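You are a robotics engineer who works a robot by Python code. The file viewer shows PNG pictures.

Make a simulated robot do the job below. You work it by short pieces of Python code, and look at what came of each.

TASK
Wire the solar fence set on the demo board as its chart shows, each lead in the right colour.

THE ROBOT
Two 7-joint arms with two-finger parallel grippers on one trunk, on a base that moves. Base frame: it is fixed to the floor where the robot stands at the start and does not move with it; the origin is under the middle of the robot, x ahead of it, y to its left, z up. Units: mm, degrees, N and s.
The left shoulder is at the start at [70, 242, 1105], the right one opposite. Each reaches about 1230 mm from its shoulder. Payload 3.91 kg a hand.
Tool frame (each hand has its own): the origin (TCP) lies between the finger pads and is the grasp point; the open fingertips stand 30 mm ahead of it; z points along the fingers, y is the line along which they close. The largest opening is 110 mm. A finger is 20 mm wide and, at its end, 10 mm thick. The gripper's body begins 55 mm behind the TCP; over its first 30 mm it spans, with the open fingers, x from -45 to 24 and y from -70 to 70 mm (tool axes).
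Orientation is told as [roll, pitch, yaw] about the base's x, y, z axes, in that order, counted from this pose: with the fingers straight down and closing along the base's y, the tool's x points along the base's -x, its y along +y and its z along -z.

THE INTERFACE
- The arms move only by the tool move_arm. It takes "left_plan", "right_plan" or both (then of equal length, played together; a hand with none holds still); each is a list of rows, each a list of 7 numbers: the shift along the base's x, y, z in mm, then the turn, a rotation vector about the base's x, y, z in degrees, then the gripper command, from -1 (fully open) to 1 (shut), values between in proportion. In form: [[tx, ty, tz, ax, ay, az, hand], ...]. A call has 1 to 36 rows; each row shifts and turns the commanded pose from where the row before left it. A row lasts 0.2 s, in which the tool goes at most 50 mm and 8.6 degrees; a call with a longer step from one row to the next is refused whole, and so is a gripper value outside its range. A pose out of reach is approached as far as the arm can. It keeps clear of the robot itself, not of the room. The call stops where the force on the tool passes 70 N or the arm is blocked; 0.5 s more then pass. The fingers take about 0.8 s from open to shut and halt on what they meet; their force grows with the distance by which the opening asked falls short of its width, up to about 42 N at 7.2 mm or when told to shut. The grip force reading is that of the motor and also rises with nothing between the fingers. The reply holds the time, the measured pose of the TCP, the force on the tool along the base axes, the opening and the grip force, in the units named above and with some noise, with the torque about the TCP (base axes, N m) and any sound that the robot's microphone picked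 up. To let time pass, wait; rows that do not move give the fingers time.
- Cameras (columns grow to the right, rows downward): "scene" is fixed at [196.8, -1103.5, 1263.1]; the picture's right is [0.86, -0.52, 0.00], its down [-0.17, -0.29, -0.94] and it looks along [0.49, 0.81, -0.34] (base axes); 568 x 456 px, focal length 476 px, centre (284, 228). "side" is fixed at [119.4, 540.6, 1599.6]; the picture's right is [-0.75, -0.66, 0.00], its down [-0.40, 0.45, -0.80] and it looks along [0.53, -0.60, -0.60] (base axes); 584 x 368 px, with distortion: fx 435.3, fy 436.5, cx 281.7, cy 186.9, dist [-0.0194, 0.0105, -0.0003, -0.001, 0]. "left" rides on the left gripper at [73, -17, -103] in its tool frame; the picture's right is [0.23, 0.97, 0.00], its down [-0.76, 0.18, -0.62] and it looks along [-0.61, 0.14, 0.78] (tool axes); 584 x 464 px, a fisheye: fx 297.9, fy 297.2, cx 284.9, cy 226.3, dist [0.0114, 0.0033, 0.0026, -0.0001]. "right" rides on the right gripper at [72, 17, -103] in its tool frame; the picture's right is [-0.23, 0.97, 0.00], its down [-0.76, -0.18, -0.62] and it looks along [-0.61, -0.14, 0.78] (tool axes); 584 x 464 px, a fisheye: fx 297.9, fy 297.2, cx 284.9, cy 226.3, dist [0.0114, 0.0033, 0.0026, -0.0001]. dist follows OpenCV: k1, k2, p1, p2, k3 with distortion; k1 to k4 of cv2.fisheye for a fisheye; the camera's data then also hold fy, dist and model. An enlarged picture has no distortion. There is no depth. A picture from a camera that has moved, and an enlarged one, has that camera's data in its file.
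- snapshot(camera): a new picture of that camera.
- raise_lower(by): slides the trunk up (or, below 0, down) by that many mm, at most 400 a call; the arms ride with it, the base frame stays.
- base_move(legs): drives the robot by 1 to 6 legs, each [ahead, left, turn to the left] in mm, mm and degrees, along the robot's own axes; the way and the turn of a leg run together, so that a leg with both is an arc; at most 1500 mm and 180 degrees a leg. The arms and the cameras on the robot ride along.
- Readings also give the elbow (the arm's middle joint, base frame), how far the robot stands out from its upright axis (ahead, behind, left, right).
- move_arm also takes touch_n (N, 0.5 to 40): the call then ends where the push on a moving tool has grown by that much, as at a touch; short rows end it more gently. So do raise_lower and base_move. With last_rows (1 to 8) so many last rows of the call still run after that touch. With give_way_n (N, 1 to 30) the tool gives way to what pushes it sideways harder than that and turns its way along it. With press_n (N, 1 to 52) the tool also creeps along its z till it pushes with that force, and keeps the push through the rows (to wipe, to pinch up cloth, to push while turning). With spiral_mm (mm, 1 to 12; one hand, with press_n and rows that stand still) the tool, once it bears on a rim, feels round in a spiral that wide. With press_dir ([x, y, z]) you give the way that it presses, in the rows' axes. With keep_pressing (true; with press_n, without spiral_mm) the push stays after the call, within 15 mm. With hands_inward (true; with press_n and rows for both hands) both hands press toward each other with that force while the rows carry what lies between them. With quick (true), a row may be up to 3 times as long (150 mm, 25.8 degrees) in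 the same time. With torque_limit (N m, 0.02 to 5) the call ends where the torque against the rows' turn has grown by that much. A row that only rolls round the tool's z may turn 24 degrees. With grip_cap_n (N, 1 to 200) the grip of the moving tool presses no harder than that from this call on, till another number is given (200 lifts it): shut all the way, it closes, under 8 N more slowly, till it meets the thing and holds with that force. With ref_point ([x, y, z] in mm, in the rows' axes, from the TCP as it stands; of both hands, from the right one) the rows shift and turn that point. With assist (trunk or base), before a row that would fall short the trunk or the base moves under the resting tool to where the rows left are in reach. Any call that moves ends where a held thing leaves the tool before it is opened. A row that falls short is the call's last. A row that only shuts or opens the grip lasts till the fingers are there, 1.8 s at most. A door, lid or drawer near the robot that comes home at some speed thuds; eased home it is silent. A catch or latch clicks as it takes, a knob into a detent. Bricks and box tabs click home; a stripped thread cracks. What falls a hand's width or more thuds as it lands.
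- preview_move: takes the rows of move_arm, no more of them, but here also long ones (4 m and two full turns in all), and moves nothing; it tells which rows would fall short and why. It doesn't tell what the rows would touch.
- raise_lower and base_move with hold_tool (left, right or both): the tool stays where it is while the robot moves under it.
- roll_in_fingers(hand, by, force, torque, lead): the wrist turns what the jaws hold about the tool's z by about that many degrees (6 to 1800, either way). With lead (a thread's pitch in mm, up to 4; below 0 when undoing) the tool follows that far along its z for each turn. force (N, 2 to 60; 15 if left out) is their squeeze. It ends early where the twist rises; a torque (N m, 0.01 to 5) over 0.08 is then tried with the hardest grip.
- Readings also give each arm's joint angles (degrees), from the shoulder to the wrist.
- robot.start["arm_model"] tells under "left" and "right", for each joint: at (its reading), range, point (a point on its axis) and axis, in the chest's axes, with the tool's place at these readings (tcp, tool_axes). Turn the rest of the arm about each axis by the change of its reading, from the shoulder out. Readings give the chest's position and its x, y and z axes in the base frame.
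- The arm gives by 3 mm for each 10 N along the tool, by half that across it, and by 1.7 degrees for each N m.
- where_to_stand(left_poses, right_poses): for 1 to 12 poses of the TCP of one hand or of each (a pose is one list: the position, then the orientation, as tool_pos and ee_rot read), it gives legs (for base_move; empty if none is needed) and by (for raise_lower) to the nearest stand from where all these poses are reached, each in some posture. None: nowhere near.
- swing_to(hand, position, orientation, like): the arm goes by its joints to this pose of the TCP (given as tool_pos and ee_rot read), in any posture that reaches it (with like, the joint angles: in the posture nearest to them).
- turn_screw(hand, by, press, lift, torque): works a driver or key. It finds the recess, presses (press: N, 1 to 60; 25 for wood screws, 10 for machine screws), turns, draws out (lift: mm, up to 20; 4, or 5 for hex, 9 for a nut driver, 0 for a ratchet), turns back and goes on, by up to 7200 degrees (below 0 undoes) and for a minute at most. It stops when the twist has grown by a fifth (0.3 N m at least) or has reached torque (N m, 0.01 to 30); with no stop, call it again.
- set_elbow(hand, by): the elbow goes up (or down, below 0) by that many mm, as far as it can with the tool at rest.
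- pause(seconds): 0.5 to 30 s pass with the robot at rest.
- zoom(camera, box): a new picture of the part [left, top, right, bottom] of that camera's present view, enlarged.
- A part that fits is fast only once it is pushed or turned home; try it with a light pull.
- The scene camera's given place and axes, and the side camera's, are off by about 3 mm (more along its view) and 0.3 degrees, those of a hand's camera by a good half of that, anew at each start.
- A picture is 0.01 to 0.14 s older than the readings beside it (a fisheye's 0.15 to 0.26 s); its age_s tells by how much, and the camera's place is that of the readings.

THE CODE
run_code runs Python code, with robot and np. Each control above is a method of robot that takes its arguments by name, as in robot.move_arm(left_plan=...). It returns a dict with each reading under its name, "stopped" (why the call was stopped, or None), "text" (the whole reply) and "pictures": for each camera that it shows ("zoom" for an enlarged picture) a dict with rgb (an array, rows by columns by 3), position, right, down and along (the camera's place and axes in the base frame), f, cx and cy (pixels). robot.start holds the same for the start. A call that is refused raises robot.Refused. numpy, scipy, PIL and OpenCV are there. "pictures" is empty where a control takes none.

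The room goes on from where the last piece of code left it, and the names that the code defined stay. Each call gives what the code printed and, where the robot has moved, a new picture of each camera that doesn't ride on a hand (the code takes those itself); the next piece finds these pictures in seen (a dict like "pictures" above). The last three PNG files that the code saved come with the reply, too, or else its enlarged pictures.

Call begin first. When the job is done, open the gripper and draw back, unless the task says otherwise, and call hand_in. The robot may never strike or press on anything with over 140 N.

Request:
begin()

```text
The code runs in /workdir/runs/start0.
time: 0.0
left_tool_pos: [632.6, 107.6, 1262.5]
left_ee_rot: [0.1, 0.2, -0.1]
left_wrist_force: [-0.3, -0.8, 1.0]
left_wrist_torque: [0.04, 0.0, 0.02]
left_grip_width: 110.0
left_grasp_force: 0.1
left_joint angles: [104.3, 37.0, -66.9, 108.6, -67.5, 115.2, -101.0]
left_elbow: [505.5, 540.5, 1230.7]
right_tool_pos: [536.3, -458.9, 1253.9]
right_ee_rot: [0.0, 0.0, -0.1]
right_wrist_force: [0.1, 0.7, 0.1]
right_wrist_torque: [-0.02, 0.0, 0.0]
right_grip_width: 110.0
right_grasp_force: 0.0
right_joint angles: [0.8, 118.8, 22.8, 116.7, -54.0, 95.4, -145.8]
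right_elbow: [99.9, -708.4, 1377.6]
trunk travel left (down, up): [-550.0, 390.0]
robot x, y, heading: [1.6, -1.5, -0.0]
stands out: [686.0, 270.0, 629.0, 812.0]
chest position: [8.7, -2.1, 1104.1]
chest axes: [[1.0, 0.0, -0.0073], [0.0, 1.0, 0.002], [0.0073, -0.002, 1.0]]
at 0 s; pictures: scene, side
```

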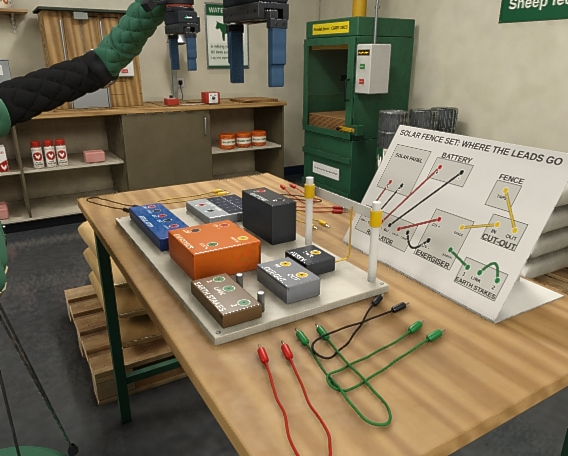

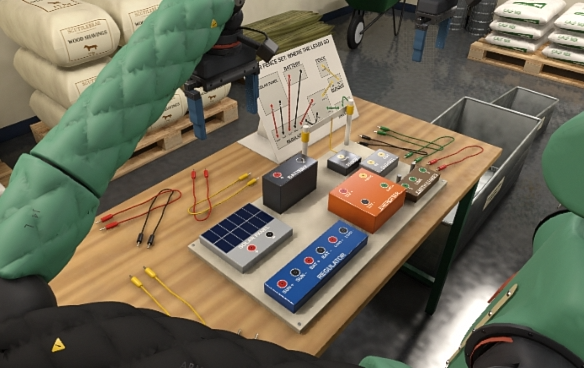

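```python
from PIL import Image
import cv2, json
def save(p,name): Image.fromarray(p['rgb']).save(name)
r=robot.zoom(camera='scene',box=[345,115,568,325]); save(r['pictures']['zoom'],'chart.png')
print(r['text'])
r=robot.snapshot(camera='left'); save(r['pictures']['left'],'l.png')
print(r['text'], {k:v for k,v in r['pictures']['left'].items() if k!='rgb'})
r=robot.snapshot(camera='right'); save(r['pictures']['right'],'r.png')
print(robot.start.keys())
print(robot.start['arm_model'])
```

```text
2.17 times; it has an f, cx and cy of its own
taken {'position': array([ 560.7,   91.1, 1365.9]), 'right': array([-0.227 ,  0.9738, -0.    ]), 'down': array([0.7619, 0.1777, 0.6229]), 'along': array([ 0.6066,  0.1414, -0.7823]), 'f': 297.9, 'cx': 284.9, 'cy': 226.3, 'fy': 297.2, 'dist': array([ 0.0114,  0.0033,  0.0026, -0.0001]), 'model': 'fisheye', 'age_s': 0.227}
dict_keys(['stopped', 'text', 'time', 'left_tool_pos', 'left_ee_rot', 'left_wrist_force', 'left_wrist_torque', 'left_grip_width', 'left_grasp_force', 'left_joint angles', 'left_elbow', 'right_tool_pos', 'right_ee_rot', 'right_wrist_force', 'right_wrist_torque', 'right_grip_width', 'right_grasp_force', 'right_joint angles', 'right_elbow', 'trunk travel left (down, up)', 'robot x, y, heading', 'stands out', 'chest position', 'chest axes', 'pictures', 'arm_model'])
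{'left': {'at': [104.31, 37.04, -66.9, 108.63, -67.46, 115.16, -100.97], 'range': [[-66.0, 170.0], [-23.0, 147.0], [-147.0, 147.0], [2.0, 144.0], [-164.0, 164.0], [-115.0, 115.0], [-172.0, 172.0]], 'point': [[61.9, 158.1, 0.9], [61.9, 244.7, 0.7], [187.2, 342.5, 33.4], [495.6, 543.5, 129.1], [554.6, 414.3, 211.1], [611.2, 113.1, 357.1], [611.9, 112.9, 302.1]], 'axis': [[0.0, -1.0, 0.002], [-0.2542, 0.0019, 0.9671], [-0.772, -0.6028, -0.2017], [0.4624, -0.3148, -0.8289], [-0.1668, 0.8873, -0.43], [0.9816, 0.1907, 0.0127], [-0.0136, 0.003, 0.9999]], 'slides': [False, False, False, False, False, False, False], 'tcp': [613.8, 112.5, 167.1], 'tool_axes': [[-0.9999, -0.0004, -0.0136], [-0.0004, 1.0, -0.003], [0.0136, -0.003, -0.9999]]}, 'right': {'at': [0.8, 118.84, 22.79, 116.69, -53.98, 95.35, -145.79], 'range': [[-66.0, 170.0], [-23.0, 147.0], [-147.0, 147.0], [2.0, 144.0], [-164.0, 164.0], [-115.0, 115.0], [-172.0, 172.0]], 'point': [[61.9, -153.6, 1.5], [61.9, -240.3, 1.7], [60.2, -382.2, 80.2], [90.3, -706.5, 276.7], [236.5, -642.9, 315.2], [515.4, -452.6, 350.1], [516.2, -452.8, 295.1]], 'axis': [[0.0, -1.0, 0.002], [-0.9998, 0.0, -0.0213], [-0.0103, -0.875, 0.484], [-0.4044, 0.4463, 0.7983], [0.8217, 0.5606, 0.1029], [-0.5626, 0.8266, -0.0106], [0.014, -0.0033, -0.9999]], 'slides': [False, False, False, False, False, False, False], 'tcp': [518.0, -453.2, 160.1], 'tool_axes': [[-0.9999, -0.0006, -0.014], [-0.0005, 1.0, -0.0033], [0.014, -0.0033, -0.9999]]}}
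at 0 s; pictures: chart.png, l.png, r.png
```

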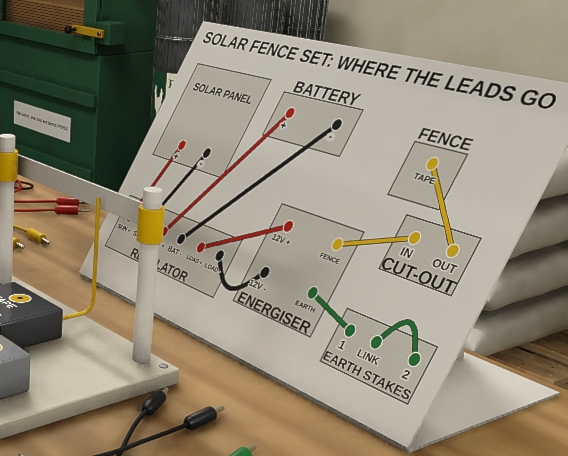

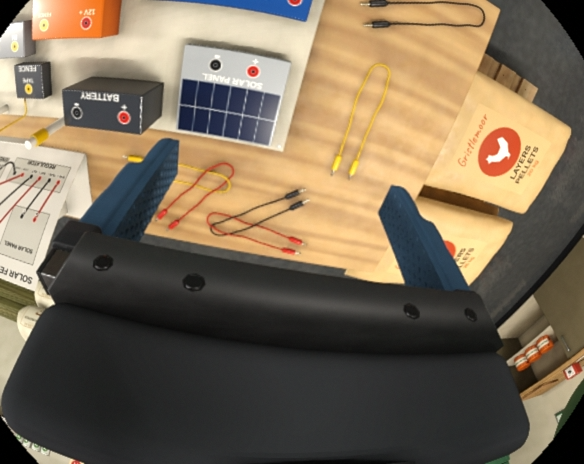

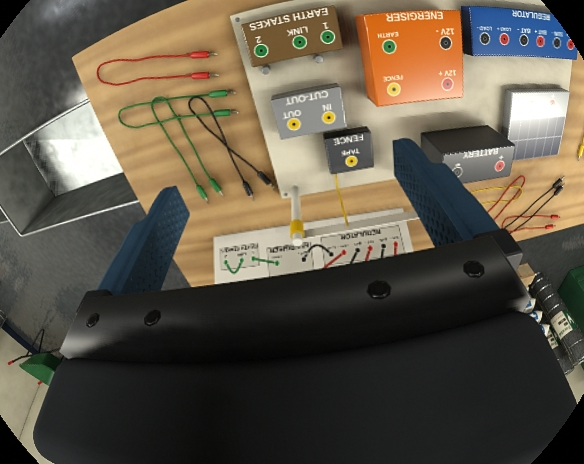

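```python
r=robot.zoom(camera='side',box=[250,30,370,160]); save(r['pictures']['zoom'],'a.png'); print(r['text'])
r=robot.zoom(camera='scene',box=[360,155,470,275]); save(r['pictures']['zoom'],'b.png'); print(r['text'])
r=robot.zoom(camera='right',box=[200,0,584,300]); save(r['pictures']['zoom'],'c.png'); print(r['text'], {k:v for k,v in r['pictures']['zoom'].items() if k!='rgb'})
```

```text
2.86 times; it has an f, cx and cy of its own
3.80 times; it has an f, cx and cy of its own
0.77 times; it has an f, cx and cy of its own {'position': array([ 465.4, -442.7, 1357.8]), 'right': array([ 0.2272,  0.9739, -0.0011]), 'down': array([ 0.7621, -0.1771,  0.6228]), 'along': array([ 0.6064, -0.1423, -0.7824]), 'f': 230.7, 'cx': 89.0, 'cy': 494.6, 'age_s': 0.259}
at 0 s; pictures: a.png, b.png, c.png
```

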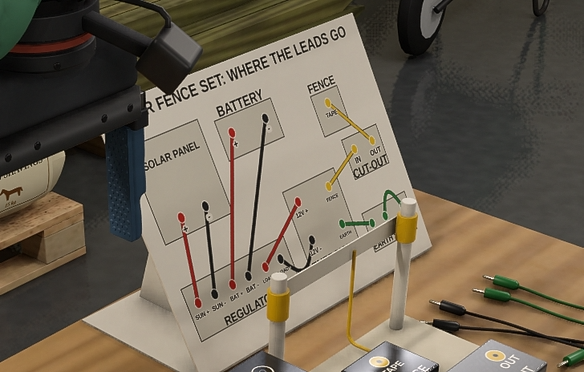

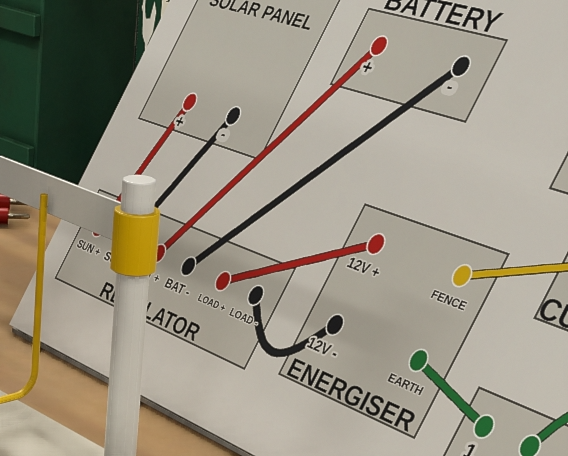

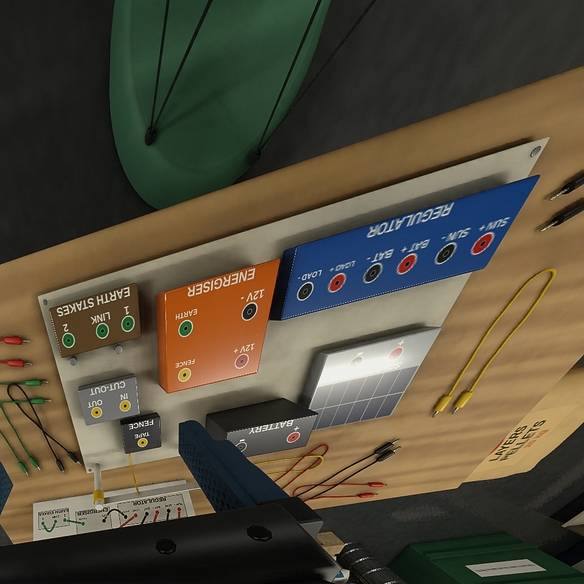

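```python
from scipy.spatial.transform import Rotation as Rot
from scipy.optimize import least_squares
np.set_printoptions(precision=2,suppress=True,linewidth=160)
def camR(p): return np.array([p['right'],p['down'],p['along']],float)
def proj(p,X):
    X=np.atleast_2d(np.array(X,float)); c=(X-p['position'])@camR(p).T
    fx=p['f']; fy=p.get('fy',fx); m=p.get('model')
    if m=='fisheye':
        r=np.hypot(c[:,0],c[:,1]); th=np.arctan2(r,c[:,2]); k=p['dist']
        td=th*(1+k[0]*th**2+k[1]*th**4+k[2]*th**6+k[3]*th**8); s=td/np.maximum(r,1e-9)
        return np.c_[fx*c[:,0]*s+p['cx'],fy*c[:,1]*s+p['cy']]
    x=c[:,0]/c[:,2]; y=c[:,1]/c[:,2]
    if 'dist' in p and p['dist'] is not None:
        k1,k2,p1,p2,k3=p['dist']; r2=x*x+y*y; f=1+k1*r2+k2*r2*r2+k3*r2**3
        x,y=x*f+2*p1*x*y+p2*(r2+2*x*x), y*f+p1*(r2+2*y*y)+2*p2*x*y
    return np.c_[fx*x+p['cx'],fy*y+p['cy']]
def ray(p,uv):
    uv=np.atleast_2d(np.array(uv,float)); fx=p['f']; fy=p.get('fy',fx)
    x=(uv[:,0]-p['cx'])/fx; y=(uv[:,1]-p['cy'])/fy
    if p.get('model')=='fisheye':
        td=np.hypot(x,y); th=td.copy(); k=p['dist']
        for i in range(12): th=td/(1+k[0]*th**2+k[1]*th**4+k[2]*th**6+k[3]*th**8)
        s=np.sin(th)/np.maximum(td,1e-9); d=np.c_[x*s,y*s,np.cos(th)]
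    else:
        if 'dist' in p and p['dist'] is not None:
            K=np.array([[fx,0,p['cx']],[0,fy,p['cy']],[0,0,1]]); u=cv2.undistortPoints(uv.reshape(-1,1,2),K,np.array(p['dist'])).reshape(-1,2); x,y=u[:,0],u[:,1]
        d=np.c_[x,y,np.ones_like(x)]
    d=d@np.linalg.inv(camR(p)).T
    return d/np.linalg.norm(d,axis=1)[:,None]
def onz(p,uv,z):
    d=ray(p,uv); t=(z-p['position'][2])/d[:,2]; o=p['position']+d*t[:,None]
    return o[0] if np.ndim(uv)==1 else o
def tri(obs):
    A=np.zeros((3,3)); b=np.zeros(3)
    for p,uv in obs:
        d=ray(p,uv)[0]; M=np.eye(3)-np.outer(d,d); A+=M; b+=M@p['position']
    X=np.linalg.solve(A,b)
    return X,[round(float(np.linalg.norm(proj(p,X)[0]-uv)),1) for p,uv in obs]
S0=robot.start['pictures']; L0=robot.snapshot(camera='left')['pictures']['left']; R0=robot.snapshot(camera='right')['pictures']['right']
print(S0['side'].keys())
print('tape',tri([(R0,(351,161)),(L0,(27,89)),(S0['scene'],(313,253)),(S0['side'],(345,156))]))
print('ener fence',tri([(R0,(394,89)),(L0,(42,18)),(S0['scene'],(241,237)),(S0['side'],(365,175))]))
print('bat+',tri([(R0,(500,166)),(L0,(124,118)),(S0['side'],(277,174))]))
print('sol+',tri([(L0,(253,71)),(S0['side'],(252,248))]))
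print('stake2',tri([(R0,(261,50)),(S0['scene'],(243,302))]))
print('red plug',tri([(R0,(200,55)),(S0['scene'],(263,354))]))
print('yel plug',tri([(L0,(337,163)),(S0['side'],(136,282))]))
```

```text
dict_keys(['position', 'right', 'down', 'along', 'f', 'cx', 'cy', 'fy', 'dist', 'model', 'age_s', 'rgb'])
tape (array([ 700.42, -384.84,  898.32]), [3.5, 3.3, 1.2, 3.6])
ener fence (array([ 576.13, -307.32,  929.46]), [4.2, 3.0, 1.0, 1.2])
bat+ (array([ 723.8 , -121.08,  961.68]), [1.2, 1.5, 1.6])
sol+ (array([639.88,  57.39, 888.5 ]), [1.9, 1.3])
stake2 (array([ 493.3 , -485.78,  892.45]), [0.4, 0.4])
red plug (array([ 474.49, -586.02,  859.91]), [0.4, 0.4])
yel plug (array([805.41, 260.88, 817.73]), [3.2, 3.0])
at 0 s; pictures: none, as the robot has not moved
```

```python
from PIL import ImageDraw
R0m=np.diag([-1.,1,-1])
def rpy2R(e): return Rot.from_euler('xyz',e,degrees=True).as_matrix()@R0m
def R2rpy(R): return Rot.from_matrix(R@R0m).as_euler('xyz',degrees=True)
ST=dict(robot.start); G={'left':-1.,'right':-1.}
def upd(r):
    for k,v in r.items():
        if k not in('pictures',): ST[k]=v
    return r
def pose(h): return np.array(ST[h+'_tool_pos'],float), rpy2R(ST[h+'_ee_rot'])
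def rows_to(p0,R0_,p1,R1,g,step=45,astep=8.0,n=None):
    dp=np.array(p1,float)-p0; rv=Rot.from_matrix(R1@R0_.T).as_rotvec(degrees=True)
    if n is None: n=max(1,int(np.ceil(np.linalg.norm(dp)/step)),int(np.ceil(np.linalg.norm(rv)/astep)))
    return [[*map(float,dp/n),*map(float,rv/n),float(g)] for i in range(n)]
def brief(h,r=None):
    print(h,'t=%.1f'%ST['time'],'pos',np.array(ST[h+'_tool_pos']),'rpy',np.array(ST[h+'_ee_rot']),'F',np.array(ST[h+'_wrist_force']),'w',ST[h+'_grip_width'],'gf',ST[h+'_grasp_force'],'q',np.round(ST[h+'_joint angles']).astype(int).tolist(),'stop',ST.get('stopped'))
def mv(h,rows,**kw):
    r=upd(robot.move_arm(**{h+'_plan':rows},**kw)); G[h]=rows[-1][6]; return r
def goto(h,p=None,R=None,g=None,step=45,astep=8.0,v=True,**kw):
    p0,R0_=pose(h)
    if p is None:p=p0
    if R is None:R=R0_
    if g is None:g=G[h]
    rows=rows_to(p0,R0_,p,R,g,step,astep)
    while rows:
        r=mv(h,rows[:36],**kw); rows=rows[36:]
        if r['stopped']: break
    if v: brief(h)
    return r
def snap(c): return robot.snapshot(camera=c)['pictures'][c]
def zoom(c,box): return robot.zoom(camera=c,box=[int(round(b)) for b in box])['pictures']['zoom']
def ortho(p,z,xr,yr,s=2.0,grid=50):
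    # top view: up=+x, left=+y
    xs=np.arange(xr[1],xr[0],-1/s); ys=np.arange(yr[1],yr[0],-1/s)
    X,Y=np.meshgrid(xs,ys,indexing='ij'); P=np.c_[X.ravel(),Y.ravel(),np.full(X.size,z)]
    uv=proj(p,P).astype(np.float32)
    if p.get('model')!='fisheye': uv[((P-p['position'])@np.array(p['along']))<=0]=-10
    im=cv2.remap(p['rgb'],uv[:,0].reshape(X.shape),uv[:,1].reshape(X.shape),cv2.INTER_CUBIC)
    if grid:
        im=im.copy()
        for x in range(int(np.ceil(xr[0]/grid))*grid,int(xr[1])+1,grid):
            v=int(round((xr[1]-x)*s)); cv2.line(im,(0,v),(12,v),(0,255,255),1); cv2.putText(im,str(x),(14,v+4),0,0.4,(0,255,255),1)
            for y in range(int(np.ceil(yr[0]/grid))*grid,int(yr[1])+1,grid):
                u=int(round((yr[1]-y)*s)); cv2.drawMarker(im,(u,v),(0,255,255),cv2.MARKER_CROSS,5,1)
        for y in range(int(np.ceil(yr[0]/grid))*grid,int(yr[1])+1,grid):
            u=int(round((yr[1]-y)*s)); cv2.line(im,(u,0),(u,12),(0,255,255),1); cv2.putText(im,str(y),(u-14,24),0,0.4,(0,255,255),1)
    return im
def sv(im,name): Image.fromarray(im['rgb'] if isinstance(im,dict) else im).save(name)
r=goto('right',[640,-520,1180],rpy2R([0,15,0]))
print(r['text'])
A=snap('right'); sv(A,'a.png')
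p,R=pose('right'); print((A['position']-p)@R, camR(A)@R)
r=goto('left',[800,180,1180],rpy2R([0,15,0]))
B=snap('left'); sv(B,'b.png')
p,R=pose('left'); print((B['position']-p)@R, camR(B)@R)
```

```text
right t=2.1 pos [ 638.8 -517.7 1182. ] rpy [ 0.1 15.   0. ] F [ 0.2 -1.   0. ] w 110.0 gf 0.0 q [-18, 125, 23, 101, -52, 98, -158] stop None
time: 2.1
left_tool_pos: [632.2, 107.5, 1262.3]
left_ee_rot: [0.1, 0.2, -0.1]
left_wrist_force: [0.0, 0.1, -0.3]
left_wrist_torque: [-0.03, -0.03, 0.0]
left_grip_width: 110.0
left_grasp_force: 0.1
left_joint angles: [104.4, 37.1, -66.9, 108.8, -67.3, 115.2, -100.8]
left_elbow: [508.3, 541.8, 1231.1]
right_tool_pos: [638.8, -517.7, 1182.0]
right_ee_rot: [0.1, 15.0, 0.0]
right_wrist_force: [0.2, -1.0, 0.0]
right_wrist_torque: [-0.02, -0.05, 0.0]
right_grip_width: 110.0
right_grasp_force: 0.0
right_joint angles: [-18.3, 125.2, 22.7, 101.2, -51.8, 97.8, -157.6]
right_elbow: [205.7, -676.8, 1400.9]
right joints allow a turn about the tool's z of: [340.0, -20.0]
trunk travel left (down, up): [-550.0, 390.0]
robot x, y, heading: [1.6, -1.5, -0.0]
stands out: [748.0, 270.0, 629.0, 776.0]
chest position: [9.0, -2.1, 1104.3]
chest axes: [[1.0, 0.0001, -0.0083], [-0.0001, 1.0, 0.002], [0.0083, -0.002, 1.0]]
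[  71.2    15.98 -104.2 ] [[-0.23  0.97  0.  ]
 [-0.76 -0.18 -0.63]
 [-0.61 -0.14  0.78]]
left t=4.0 pos [ 800.3  180.5 1178. ] rpy [-0.1 15.  -0.1] F [-0.8  0.1 -0.6] w 110.0 gf 0.1 q [115, 36, -99, 86, -59, 106, -128] stop None
[  72.18  -16.96 -104.86] [[ 0.23  0.97  0.  ]
 [-0.76  0.18 -0.62]
 [-0.61  0.14  0.78]]
at 4 s; pictures: scene, side, a.png, b.png
```

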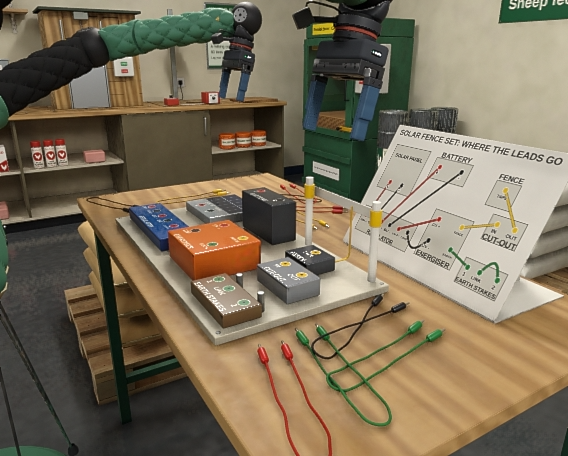

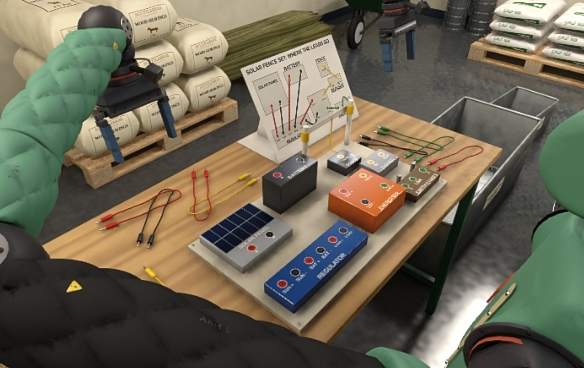

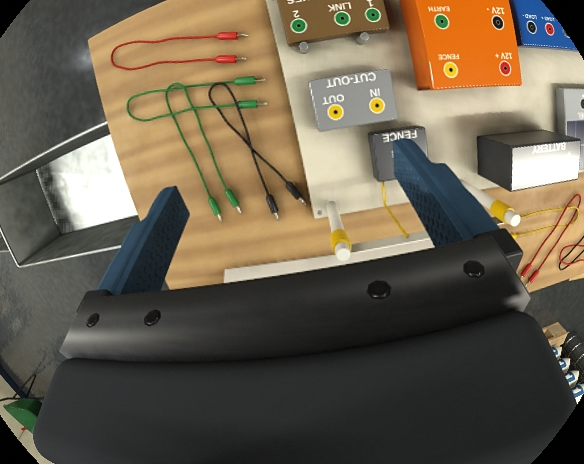

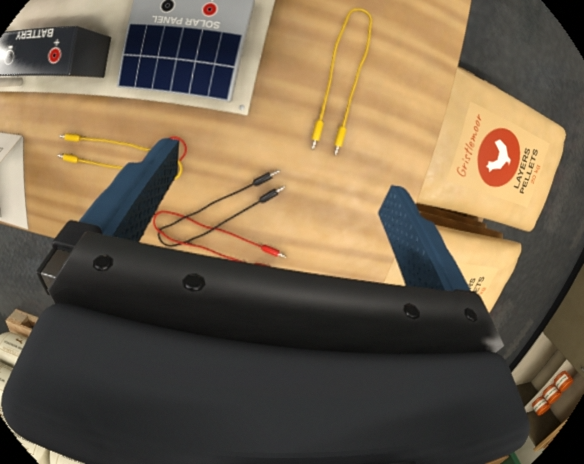

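```python
sv(zoom('scene',[280,0,420,150]),'a.png')
sv(ortho(A,855,(380,950),(-900,-200),1.4),'b.png')
sv(ortho(B,855,(400,1100),(-200,500),1.4),'c.png')
r=robot.pause(seconds=0.5); print(r['text']); upd(r)
```

```text
time: 4.5
left_tool_pos: [799.0, 180.7, 1179.1]
left_ee_rot: [-0.1, 15.0, -0.2]
left_wrist_force: [0.6, -0.3, 0.1]
left_mean force: [-0.23, 0.09, -0.09]
left_wrist_torque: [0.02, 0.03, 0.01]
left_grip_width: 110.0
left_grasp_force: 0.0
left_joint angles: [115.1, 36.3, -99.2, 85.8, -58.8, 106.5, -128.5]
left_elbow: [490.3, 531.3, 1296.7]
right_tool_pos: [638.3, -517.9, 1182.1]
right_ee_rot: [0.1, 15.0, 0.0]
right_wrist_force: [0.0, -0.9, -0.1]
right_mean force: [0.03, 0.33, 0.0]
right_wrist_torque: [0.0, -0.04, -0.02]
right_grip_width: 110.0
right_grasp_force: 0.0
right_joint angles: [-18.1, 125.1, 22.7, 101.3, -51.8, 97.9, -157.6]
right_elbow: [203.1, -675.2, 1403.3]
trunk travel left (down, up): [-550.0, 390.0]
robot x, y, heading: [1.6, -1.5, -0.0]
stands out: [911.0, 270.0, 621.0, 776.0]
chest position: [9.3, -1.6, 1104.8]
chest axes: [[1.0, 0.0, -0.0088], [0.0, 1.0, 0.0019], [0.0088, -0.0019, 1.0]]
at 5 s; pictures: scene, side, a.png, b.png, c.png
```

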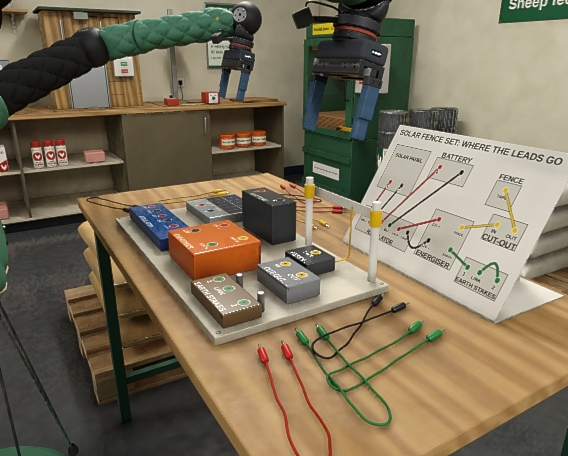

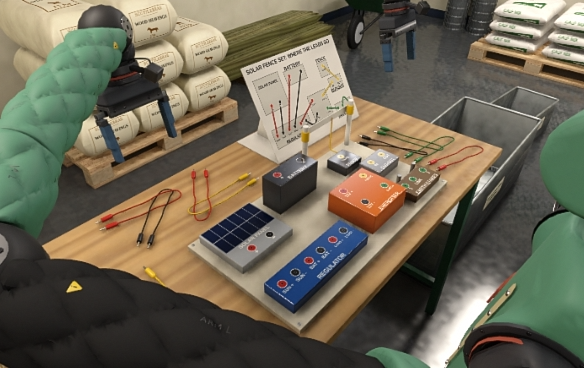

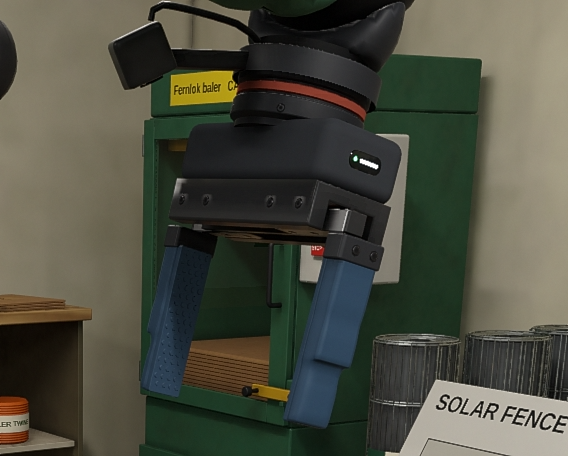

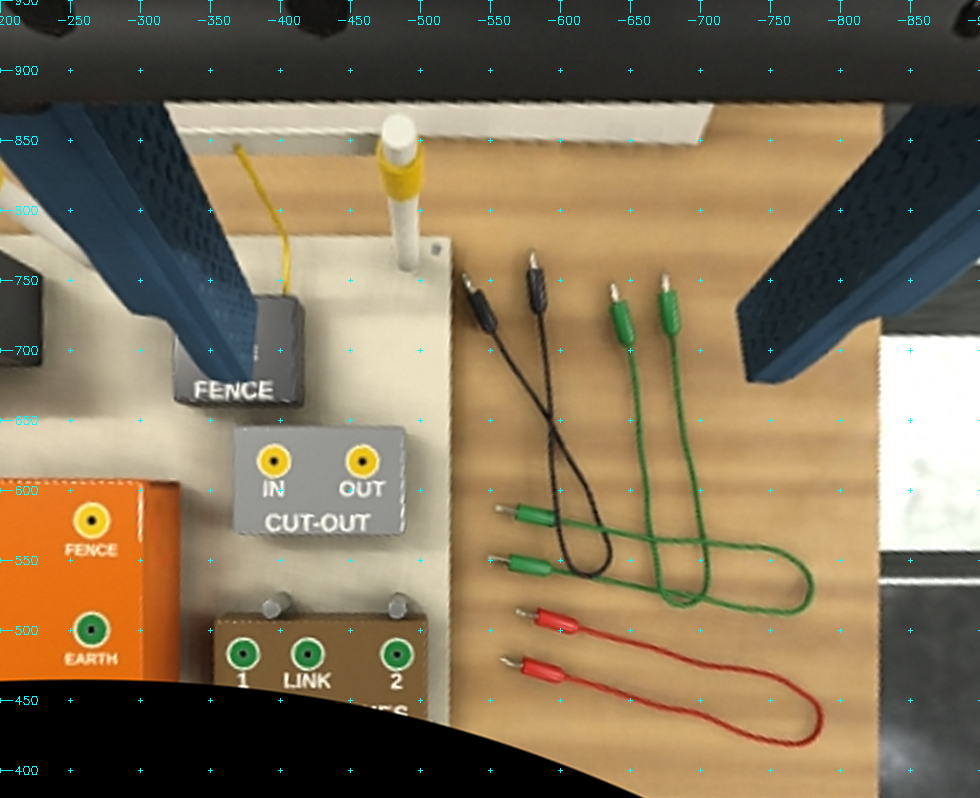

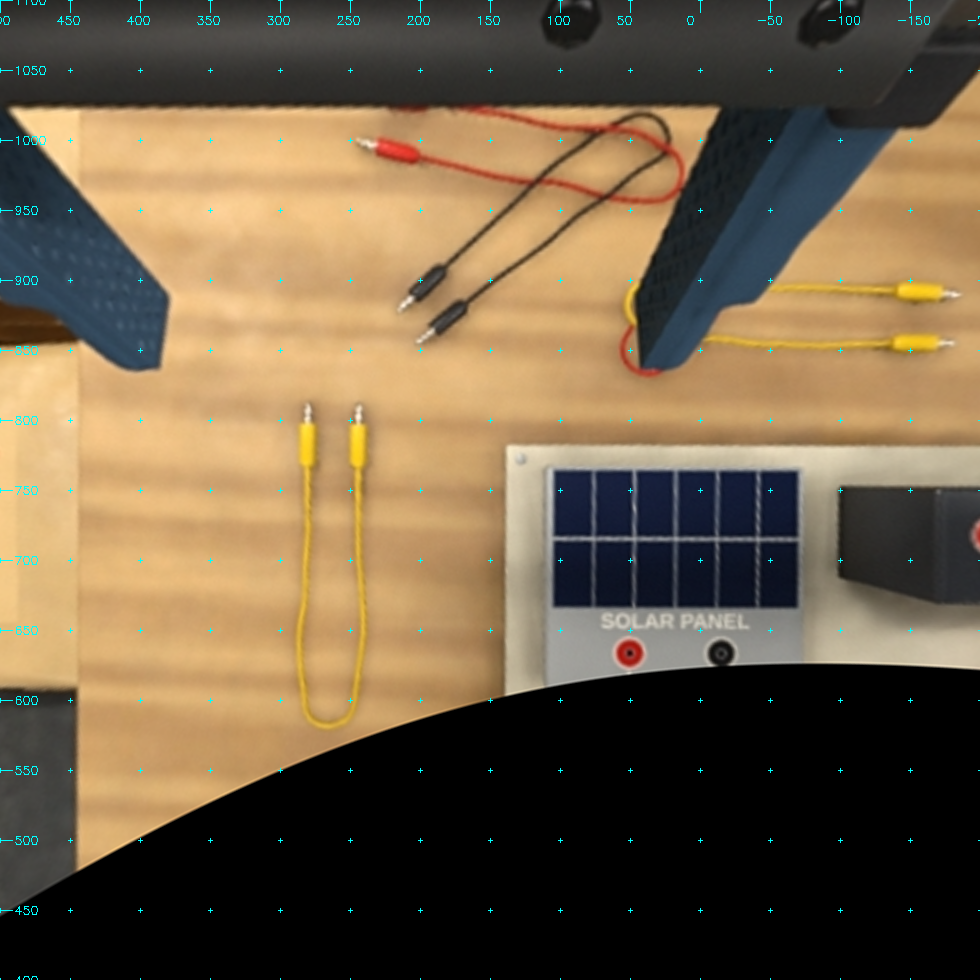

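```python
def zat(c,X,half=48,base=None):
    b=base if base is not None else snap(c)
    u,v=proj(b,X)[0]; H,W=b['rgb'].shape[:2]
    u=min(max(u,half),W-half); v=min(max(v,half),H-half)
    return zoom(c,[u-half,v-half,u+half,v+half])
def settle(t=0.5): return upd(robot.pause(seconds=t))
goto('right',[540,-500,1010],rpy2R([0,10,0])); settle()
A=snap('right'); sv(A,'a.png')
Z=zat('right',[615,-465,900],base=A); sv(Z,'b.png'); print({k:v for k,v in Z.items() if k!='rgb'},Z['rgb'].shape)
Z2=zat('right',[570,-585,856],half=55,base=A); sv(Z2,'c.png')
```

```text
right t=6.0 pos [ 542.  -498.4 1007.9] rpy [-0.1 10.1  0. ] F [-0.6  1.1 -1.2] w 110.0 gf 0.0 q [-10, 111, 10, 123, -68, 86, -146] stop None
{'position': array([ 489.7, -480.5, 1124.7]), 'right': array([ 0.22,  0.97, -0.04]), 'down': array([ 0.86, -0.18,  0.48]), 'along': array([ 0.46, -0.14, -0.88]), 'f': 1702.0, 'cx': -74.7, 'cy': 311.9, 'age_s': 0.235} (584, 584, 3)
at 6 s; pictures: scene, side, a.png, b.png, c.png
```

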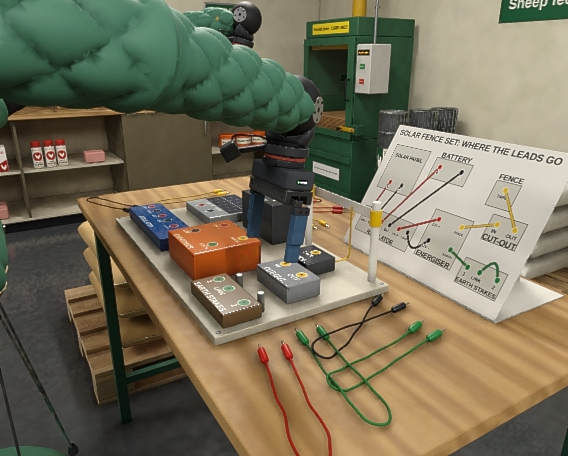

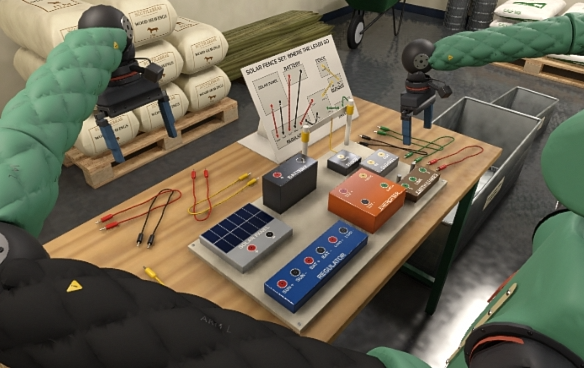

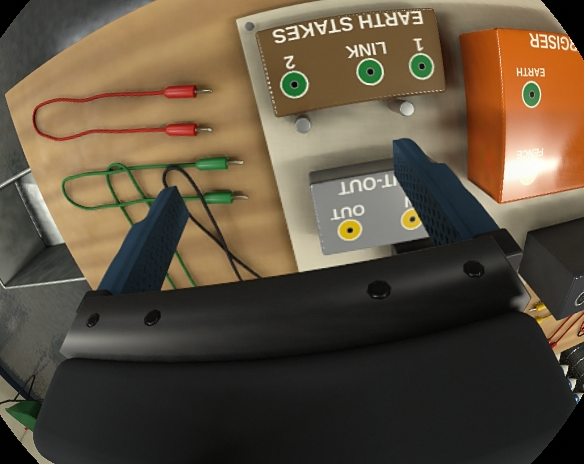

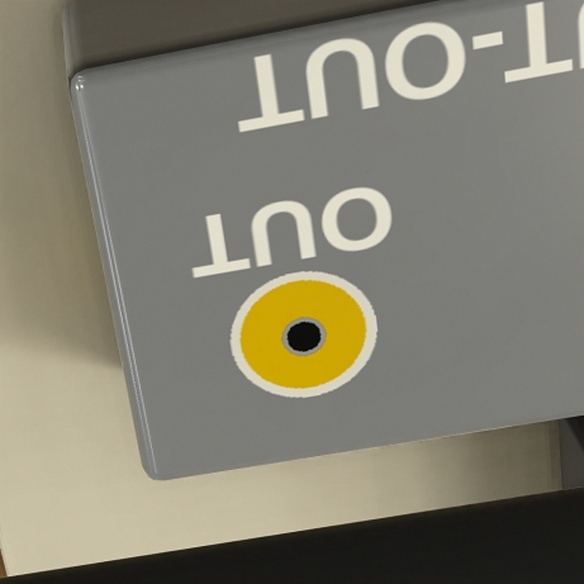

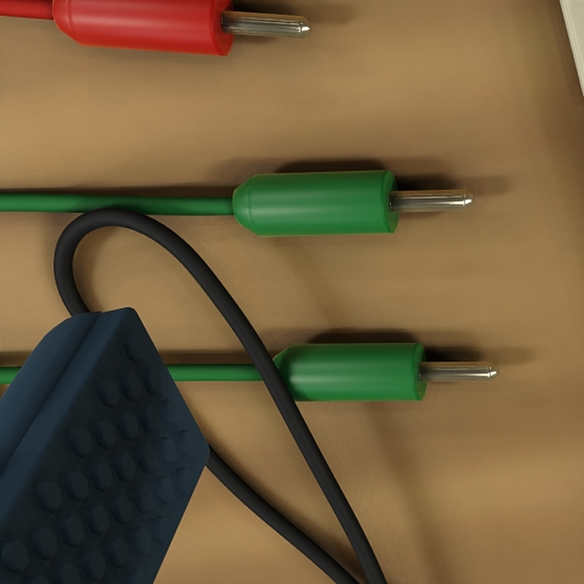

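```python
goto('right',[540,-500,1150],rpy2R([0,10,0]),v=False)
goto('right',[540,-270,1200],rpy2R([0,15,0])); settle()
A1=snap('right')
sv(ortho(A1,897,(380,850),(-560,160),1.5),'a.png')
goto('left',[560,60,1180],rpy2R([0,15,0])); settle()
B1=snap('left')
sv(ortho(B1,897,(380,850),(-260,460),1.5),'b.png')
```

```text
right t=10.2 pos [ 539.2 -270.6 1199.6] rpy [ 0.2 14.6  0.2] F [0.5 0.2 0.1] w 110.0 gf 0.1 q [-18, 135, 36, 121, -38, 87, -134] stop None
left t=13.0 pos [ 557.7   59.3 1181.7] rpy [ 0.2 14.7  0.6] F [0.3 0.7 0.6] w 110.0 gf 0.1 q [121, 37, -95, 116, -48, 95, -101] stop None
at 14 s; pictures: scene, side, a.png, b.png
```

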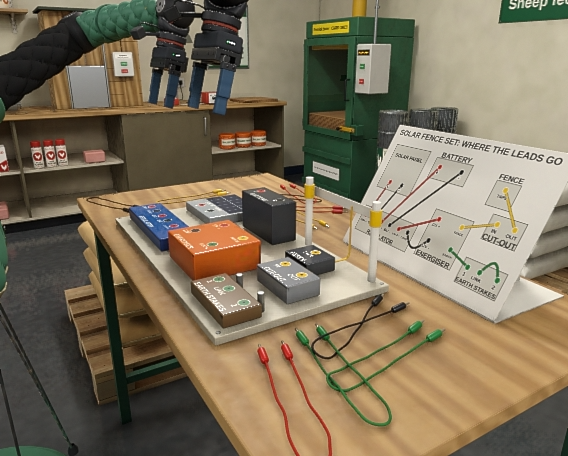

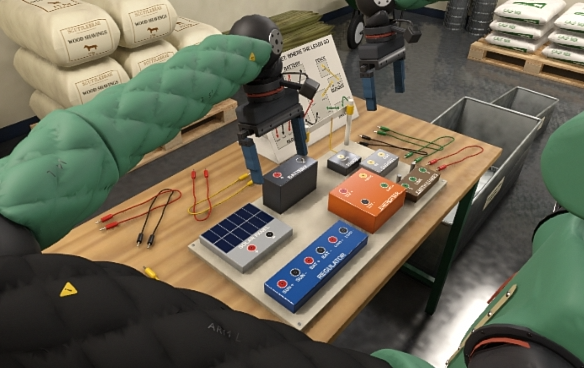

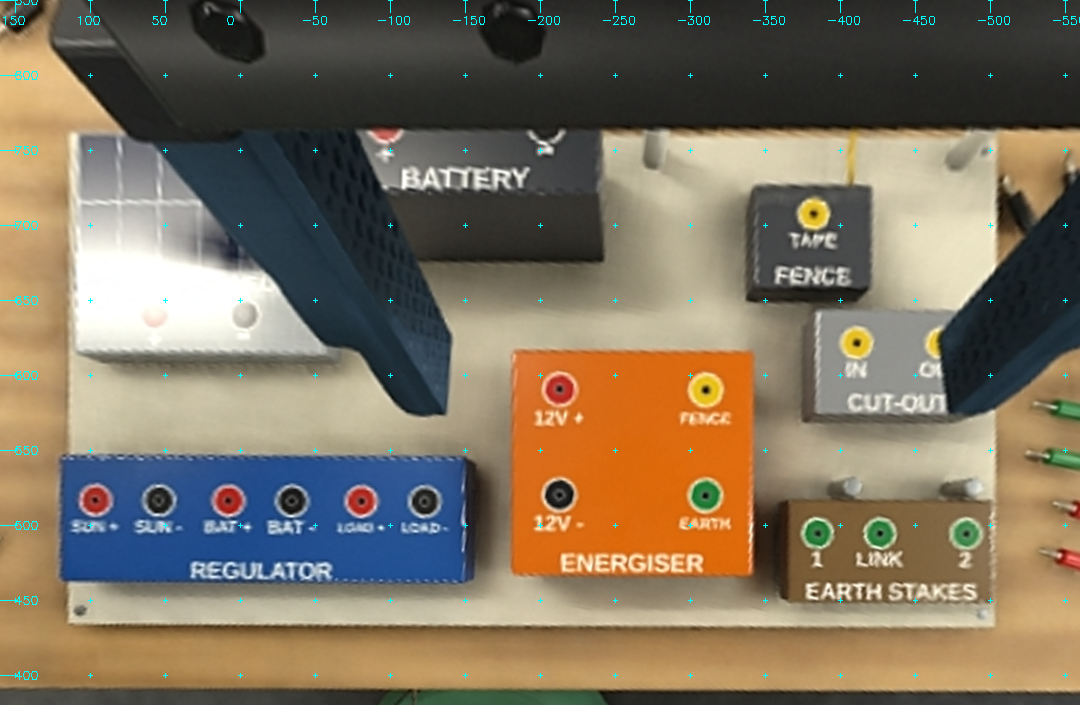

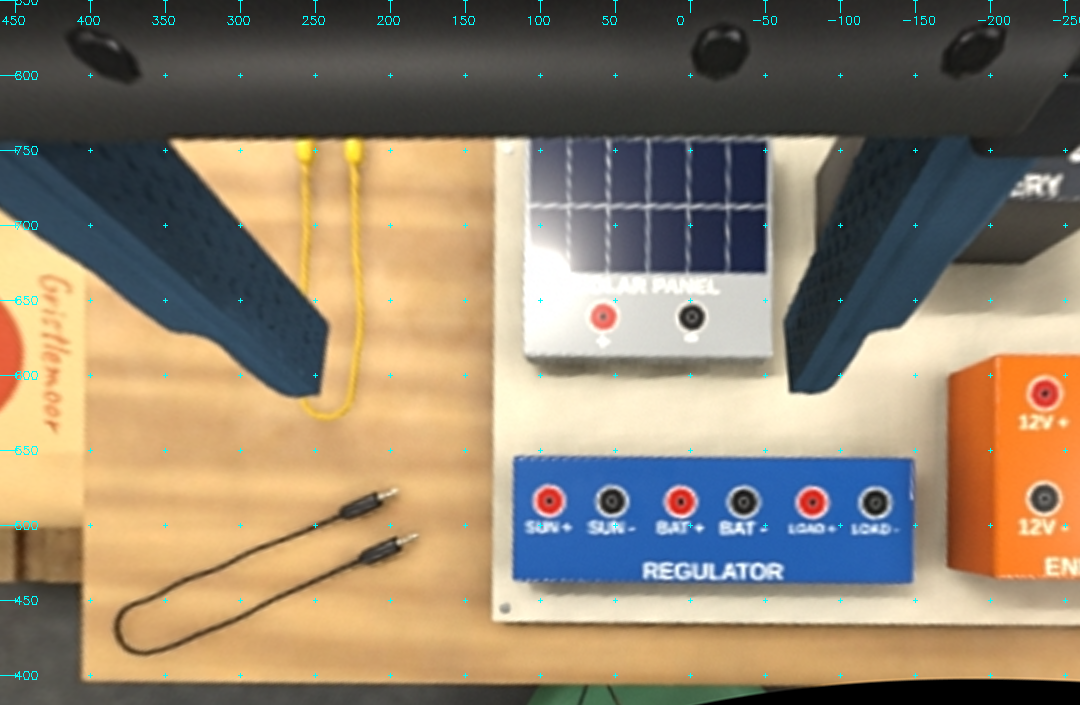

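```python
SK={'SUN+':[94,516,900],'SUN-':[52,516,900],'BAT+':[6,516,900],'BAT-':[-36,516,900],'LOAD+':[-82,516,900],'LOAD-':[-123,516,900],
'SOL+':[57,639,895],'SOL-':[-2,639,895],'B+':[-121,722,962],'B-':[-206,722,962],'12V+':[-217,579,930],'12V-':[-217,516,930],'EF':[-307,579,930],'EE':[-307,516,930],
'IN':[-410,621,899],'OUT':[-467,621,899],'TAPE':[-382,706,898],'S1':[-385,494,893],'LINK':[-427,494,893],'S2':[-485,494,893]}
SK={k:np.array([v[1],v[0],v[2]],float) for k,v in SK.items()}
def ringT(s):
    n=int(14*s); yy,xx=np.mgrid[-n:n+1,-n:n+1]; r=np.hypot(xx,yy)/s
    T=np.exp(-((r-10.3)/0.6)**2); T2=np.exp(-((r-8.6)/0.6)**2)+np.exp(-((r-12.0)/0.6)**2)
    return (T/T.sum()-T2/T2.sum()).astype(np.float32),n
def find_sock(Z,X,w=24,s=6):
    im=ortho(Z,X[2],(X[0]-w,X[0]+w),(X[1]-w,X[1]+w),s,grid=0)
    g=im.min(axis=2).astype(np.float32); T,n=ringT(s)
    c=cv2.matchTemplate(g,T,cv2.TM_CCOEFF_NORMED); i,j=np.unravel_index(c.argmax(),c.shape); sc=c[i,j]
    cy,cx=i+n,j+n
    # refine on the ring's inner edge (colour -> white)
    gs=cv2.GaussianBlur(g,(0,0),0.8)
    for it in range(2):
        an=np.linspace(0,2*np.pi,90,endpoint=False); rr=np.arange(8.0,11.0,0.05)*s
        pr=cv2.remap(gs,(cx+np.outer(np.cos(an),rr)).astype(np.float32),(cy+np.outer(np.sin(an),rr)).astype(np.float32),cv2.INTER_LINEAR)
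        d=np.gradient(cv2.GaussianBlur(pr,(7,1),2),axis=1); k=d.argmax(1); re=rr[k]
        px,py=cx+re*np.cos(an),cy+re*np.sin(an)
        f=least_squares(lambda q:np.hypot(px-q[0],py-q[1])-q[2],[cx,cy,9.5*s],loss='cauchy',f_scale=0.5)
        cx,cy,rad=f.x
    inl=np.mean(np.abs(f.fun)<0.2*s)
    P=np.array([X[0]+w-cy/s,X[1]+w-cx/s,X[2]])
    im=im.copy(); cv2.circle(im,(int(round(cx)),int(round(cy))),int(round(rad)),(255,0,255),1); cv2.drawMarker(im,(int(round(cx)),int(round(cy))),(255,0,255),cv2.MARKER_CROSS,8,1)
    return P,sc,inl,rad/s,im
def montage(ims,cols=6,sz=160):
    rows=(len(ims)+cols-1)//cols; M=np.zeros((rows*sz,cols*sz,3),np.uint8)
    for i,(t,im) in enumerate(ims):
        q=cv2.resize(im,(sz,sz),interpolation=cv2.INTER_AREA); cv2.putText(q,t,(2,12),0,0.4,(0,255,255),1); M[i//cols*sz:(i//cols+1)*sz,i%cols*sz:(i%cols+1)*sz]=q
    return M
OBS=[]
def visible(h,b,X):
    u,v=proj(b,X)[0]
    if not(40<u<544 and 20<v): return False
    uu=u if h=='right' else 570-u
    lim=np.interp(uu,[0,70,150,190,200,380,390,420,520,584],[280,270,170,170,262,238,125,120,215,215])
    return v<lim and np.hypot(u-285,v-226)<290
def survey(h,names=None,ims=None):
    b=snap(h); out={}
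    for k in (names or SK):
        if not visible(h,b,SK[k]): continue
        Z=zat(h,SK[k],base=b); P,sc,inl,rad,im=find_sock(Z,SK[k])
        if ims is not None: ims.append(('%s %.2f %.2f %.1f'%(k,sc,inl,rad),im))
        if sc>0.3 and inl>0.7:
            c=(P-Z['position'])@camR(b).T
            OBS.append(dict(h=h,k=k,pos=np.array(Z['position']),R=camR(b),d=c/np.linalg.norm(c),view=ST['time'],rad=rad)); out[k]=P
    return out
ims=[]
print(survey('right',ims=ims)); print(survey('left',ims=ims))
sv(montage(ims,7),'a.png')
```

```text
{'SUN+': array([517.06,  94.51, 900.  ]), 'SUN-': array([516.91,  52.58, 900.  ]), 'BAT+': array([516.75,   6.46, 900.  ]), 'BAT-': array([516.61, -35.59, 900.  ]), 'LOAD+': array([516.35, -81.44, 900.  ]), 'LOAD-': array([ 516.21, -123.54,  900.  ]), 'SOL+': array([641.95,  59.27, 895.  ]), 'SOL-': array([641.68,  -0.87, 895.  ]), '12V+': array([ 583.74, -215.82,  930.  ]), '12V-': array([ 519.02, -215.58,  930.  ]), 'EF': array([ 583.37, -305.64,  930.  ]), 'EE': array([ 518.72, -305.38,  930.  ]), 'IN': array([ 621.69, -409.71,  899.  ]), 'TAPE': array([ 707.97, -381.51,  898.  ]), 'S1': array([ 495.35, -385.57,  893.  ]), 'LINK': array([ 495.08, -427.7 ,  893.  ]), 'S2': array([ 494.84, -485.72,  893.  ])}
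{'SUN+': array([516.81,  94.58, 900.  ]), 'SUN-': array([516.58,  53.12, 900.  ]), 'BAT+': array([516.27,   7.36, 900.  ]), 'BAT-': array([516.07, -34.23, 900.  ]), 'LOAD+': array([515.82, -79.64, 900.  ]), 'LOAD-': array([ 515.48, -121.52,  900.  ]), 'SOL+': array([640.3,  59.1, 895. ]), 'SOL-': array([640.  ,  -0.37, 895.  ]), '12V+': array([ 582.29, -213.13,  930.  ]), '12V-': array([ 518.07, -212.75,  930.  ])}
at 14 s; pictures: a.png
```

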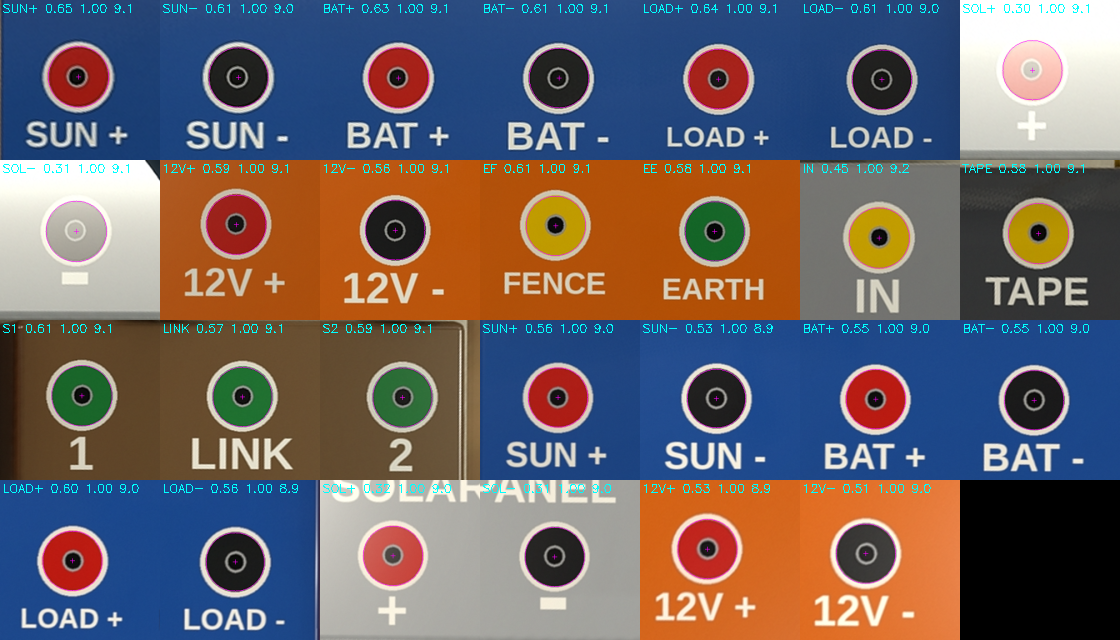

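```python
goto('left',[600,330,1200],rpy2R([0,15,0]))
for p,e in [([600,-400,1100],[0,20,0]),([560,-400,1080],[0,10,50]),([570,-330,1090],[0,15,95]),([620,-180,1100],[0,25,60]),([560,-80,1080],[0,0,60]),([450,-250,1060],[0,-12,15]),([540,-400,1060],[20,5,10])]:
    goto('right',p,rpy2R(e)); settle(); o=survey('right'); print(list(o))
```

```text
left t=15.9 pos [ 601.5  330.2 1201.4] rpy [-0.2 15.2  0. ] F [-0.5  0.5 -0.7] w 110.0 gf 0.1 q [122, 60, -96, 112, -55, 112, -123] stop None
right t=17.9 pos [ 599.8 -404.1 1098.5] rpy [ 0.  20.2  0.1] F [-0.1 -0.7 -0.4] w 110.0 gf 0.1 q [-25, 127, 27, 114, -49, 91, -145] stop None
['LOAD-', '12V+', '12V-', 'EF', 'EE', 'IN', 'OUT', 'S1', 'LINK', 'S2']
right t=21.3 pos [ 563.2 -396.4 1081.3] rpy [ 0.1 10.5 45.7] F [0.1 0.  0.7] w 110.0 gf 0.0 q [-66, 108, 84, 125, -73, 110, -172] stop None
['EF', 'IN', 'OUT', 'TAPE', 'S1', 'LINK', 'S2']
right t=22.1 pos [ 563.  -395.2 1082.3] rpy [ 0.3 10.7 46.2] F [ 0.6 -0.7 -0.9] w 110.0 gf 0.1 q [-66, 108, 84, 125, -73, 110, -172] stop None
['EF', 'IN', 'OUT', 'TAPE', 'S1', 'LINK', 'S2']
right t=24.8 pos [ 621.9 -177.7 1101.4] rpy [-0.3 25.1 59.9] F [ 0.1 -0.2 -0.2] w 110.0 gf 0.1 q [-54, 141, 66, 115, -62, 104, -172] stop None
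['B-', '12V+', '12V-', 'EF', 'IN', 'TAPE']
right t=27.3 pos [ 557.3  -82.9 1077.8] rpy [-0.1  0.1 60.1] F [ 0.7  0.1 -0.1] w 110.0 gf 0.0 q [-55, 139, 73, 127, -66, 80, -159] stop None
['BAT+', 'BAT-', 'LOAD+', 'LOAD-', 'B-', '12V+']
right t=30.0 pos [ 469.5 -220.5 1064.4] rpy [-0.7 -9.8 23.2] F [0.9 0.4 0. ] w 110.0 gf 0.1 q [-43, 118, 63, 144, -74, 78, -126] stop None
['SUN+', 'SUN-', '12V+', '12V-', 'EE', 'IN', 'OUT', 'S1', 'LINK']
right t=32.6 pos [ 542.  -399.6 1060.5] rpy [20.   5.   9.8] F [-0.2 -1.2  0.8] w 110.0 gf 0.0 q [-44, 100, 57, 124, -58, 89, -146] stop None
['SUN+', 'SUN-', 'BAT+', 'BAT-', 'LOAD+', 'LOAD-', 'SOL+', 'SOL-', '12V-', 'EE', 'IN', 'S1', 'LINK', 'S2']
at 33 s; pictures: scene, side, 143_zoom.png, 144_zoom.png, 145_zoom.png
```

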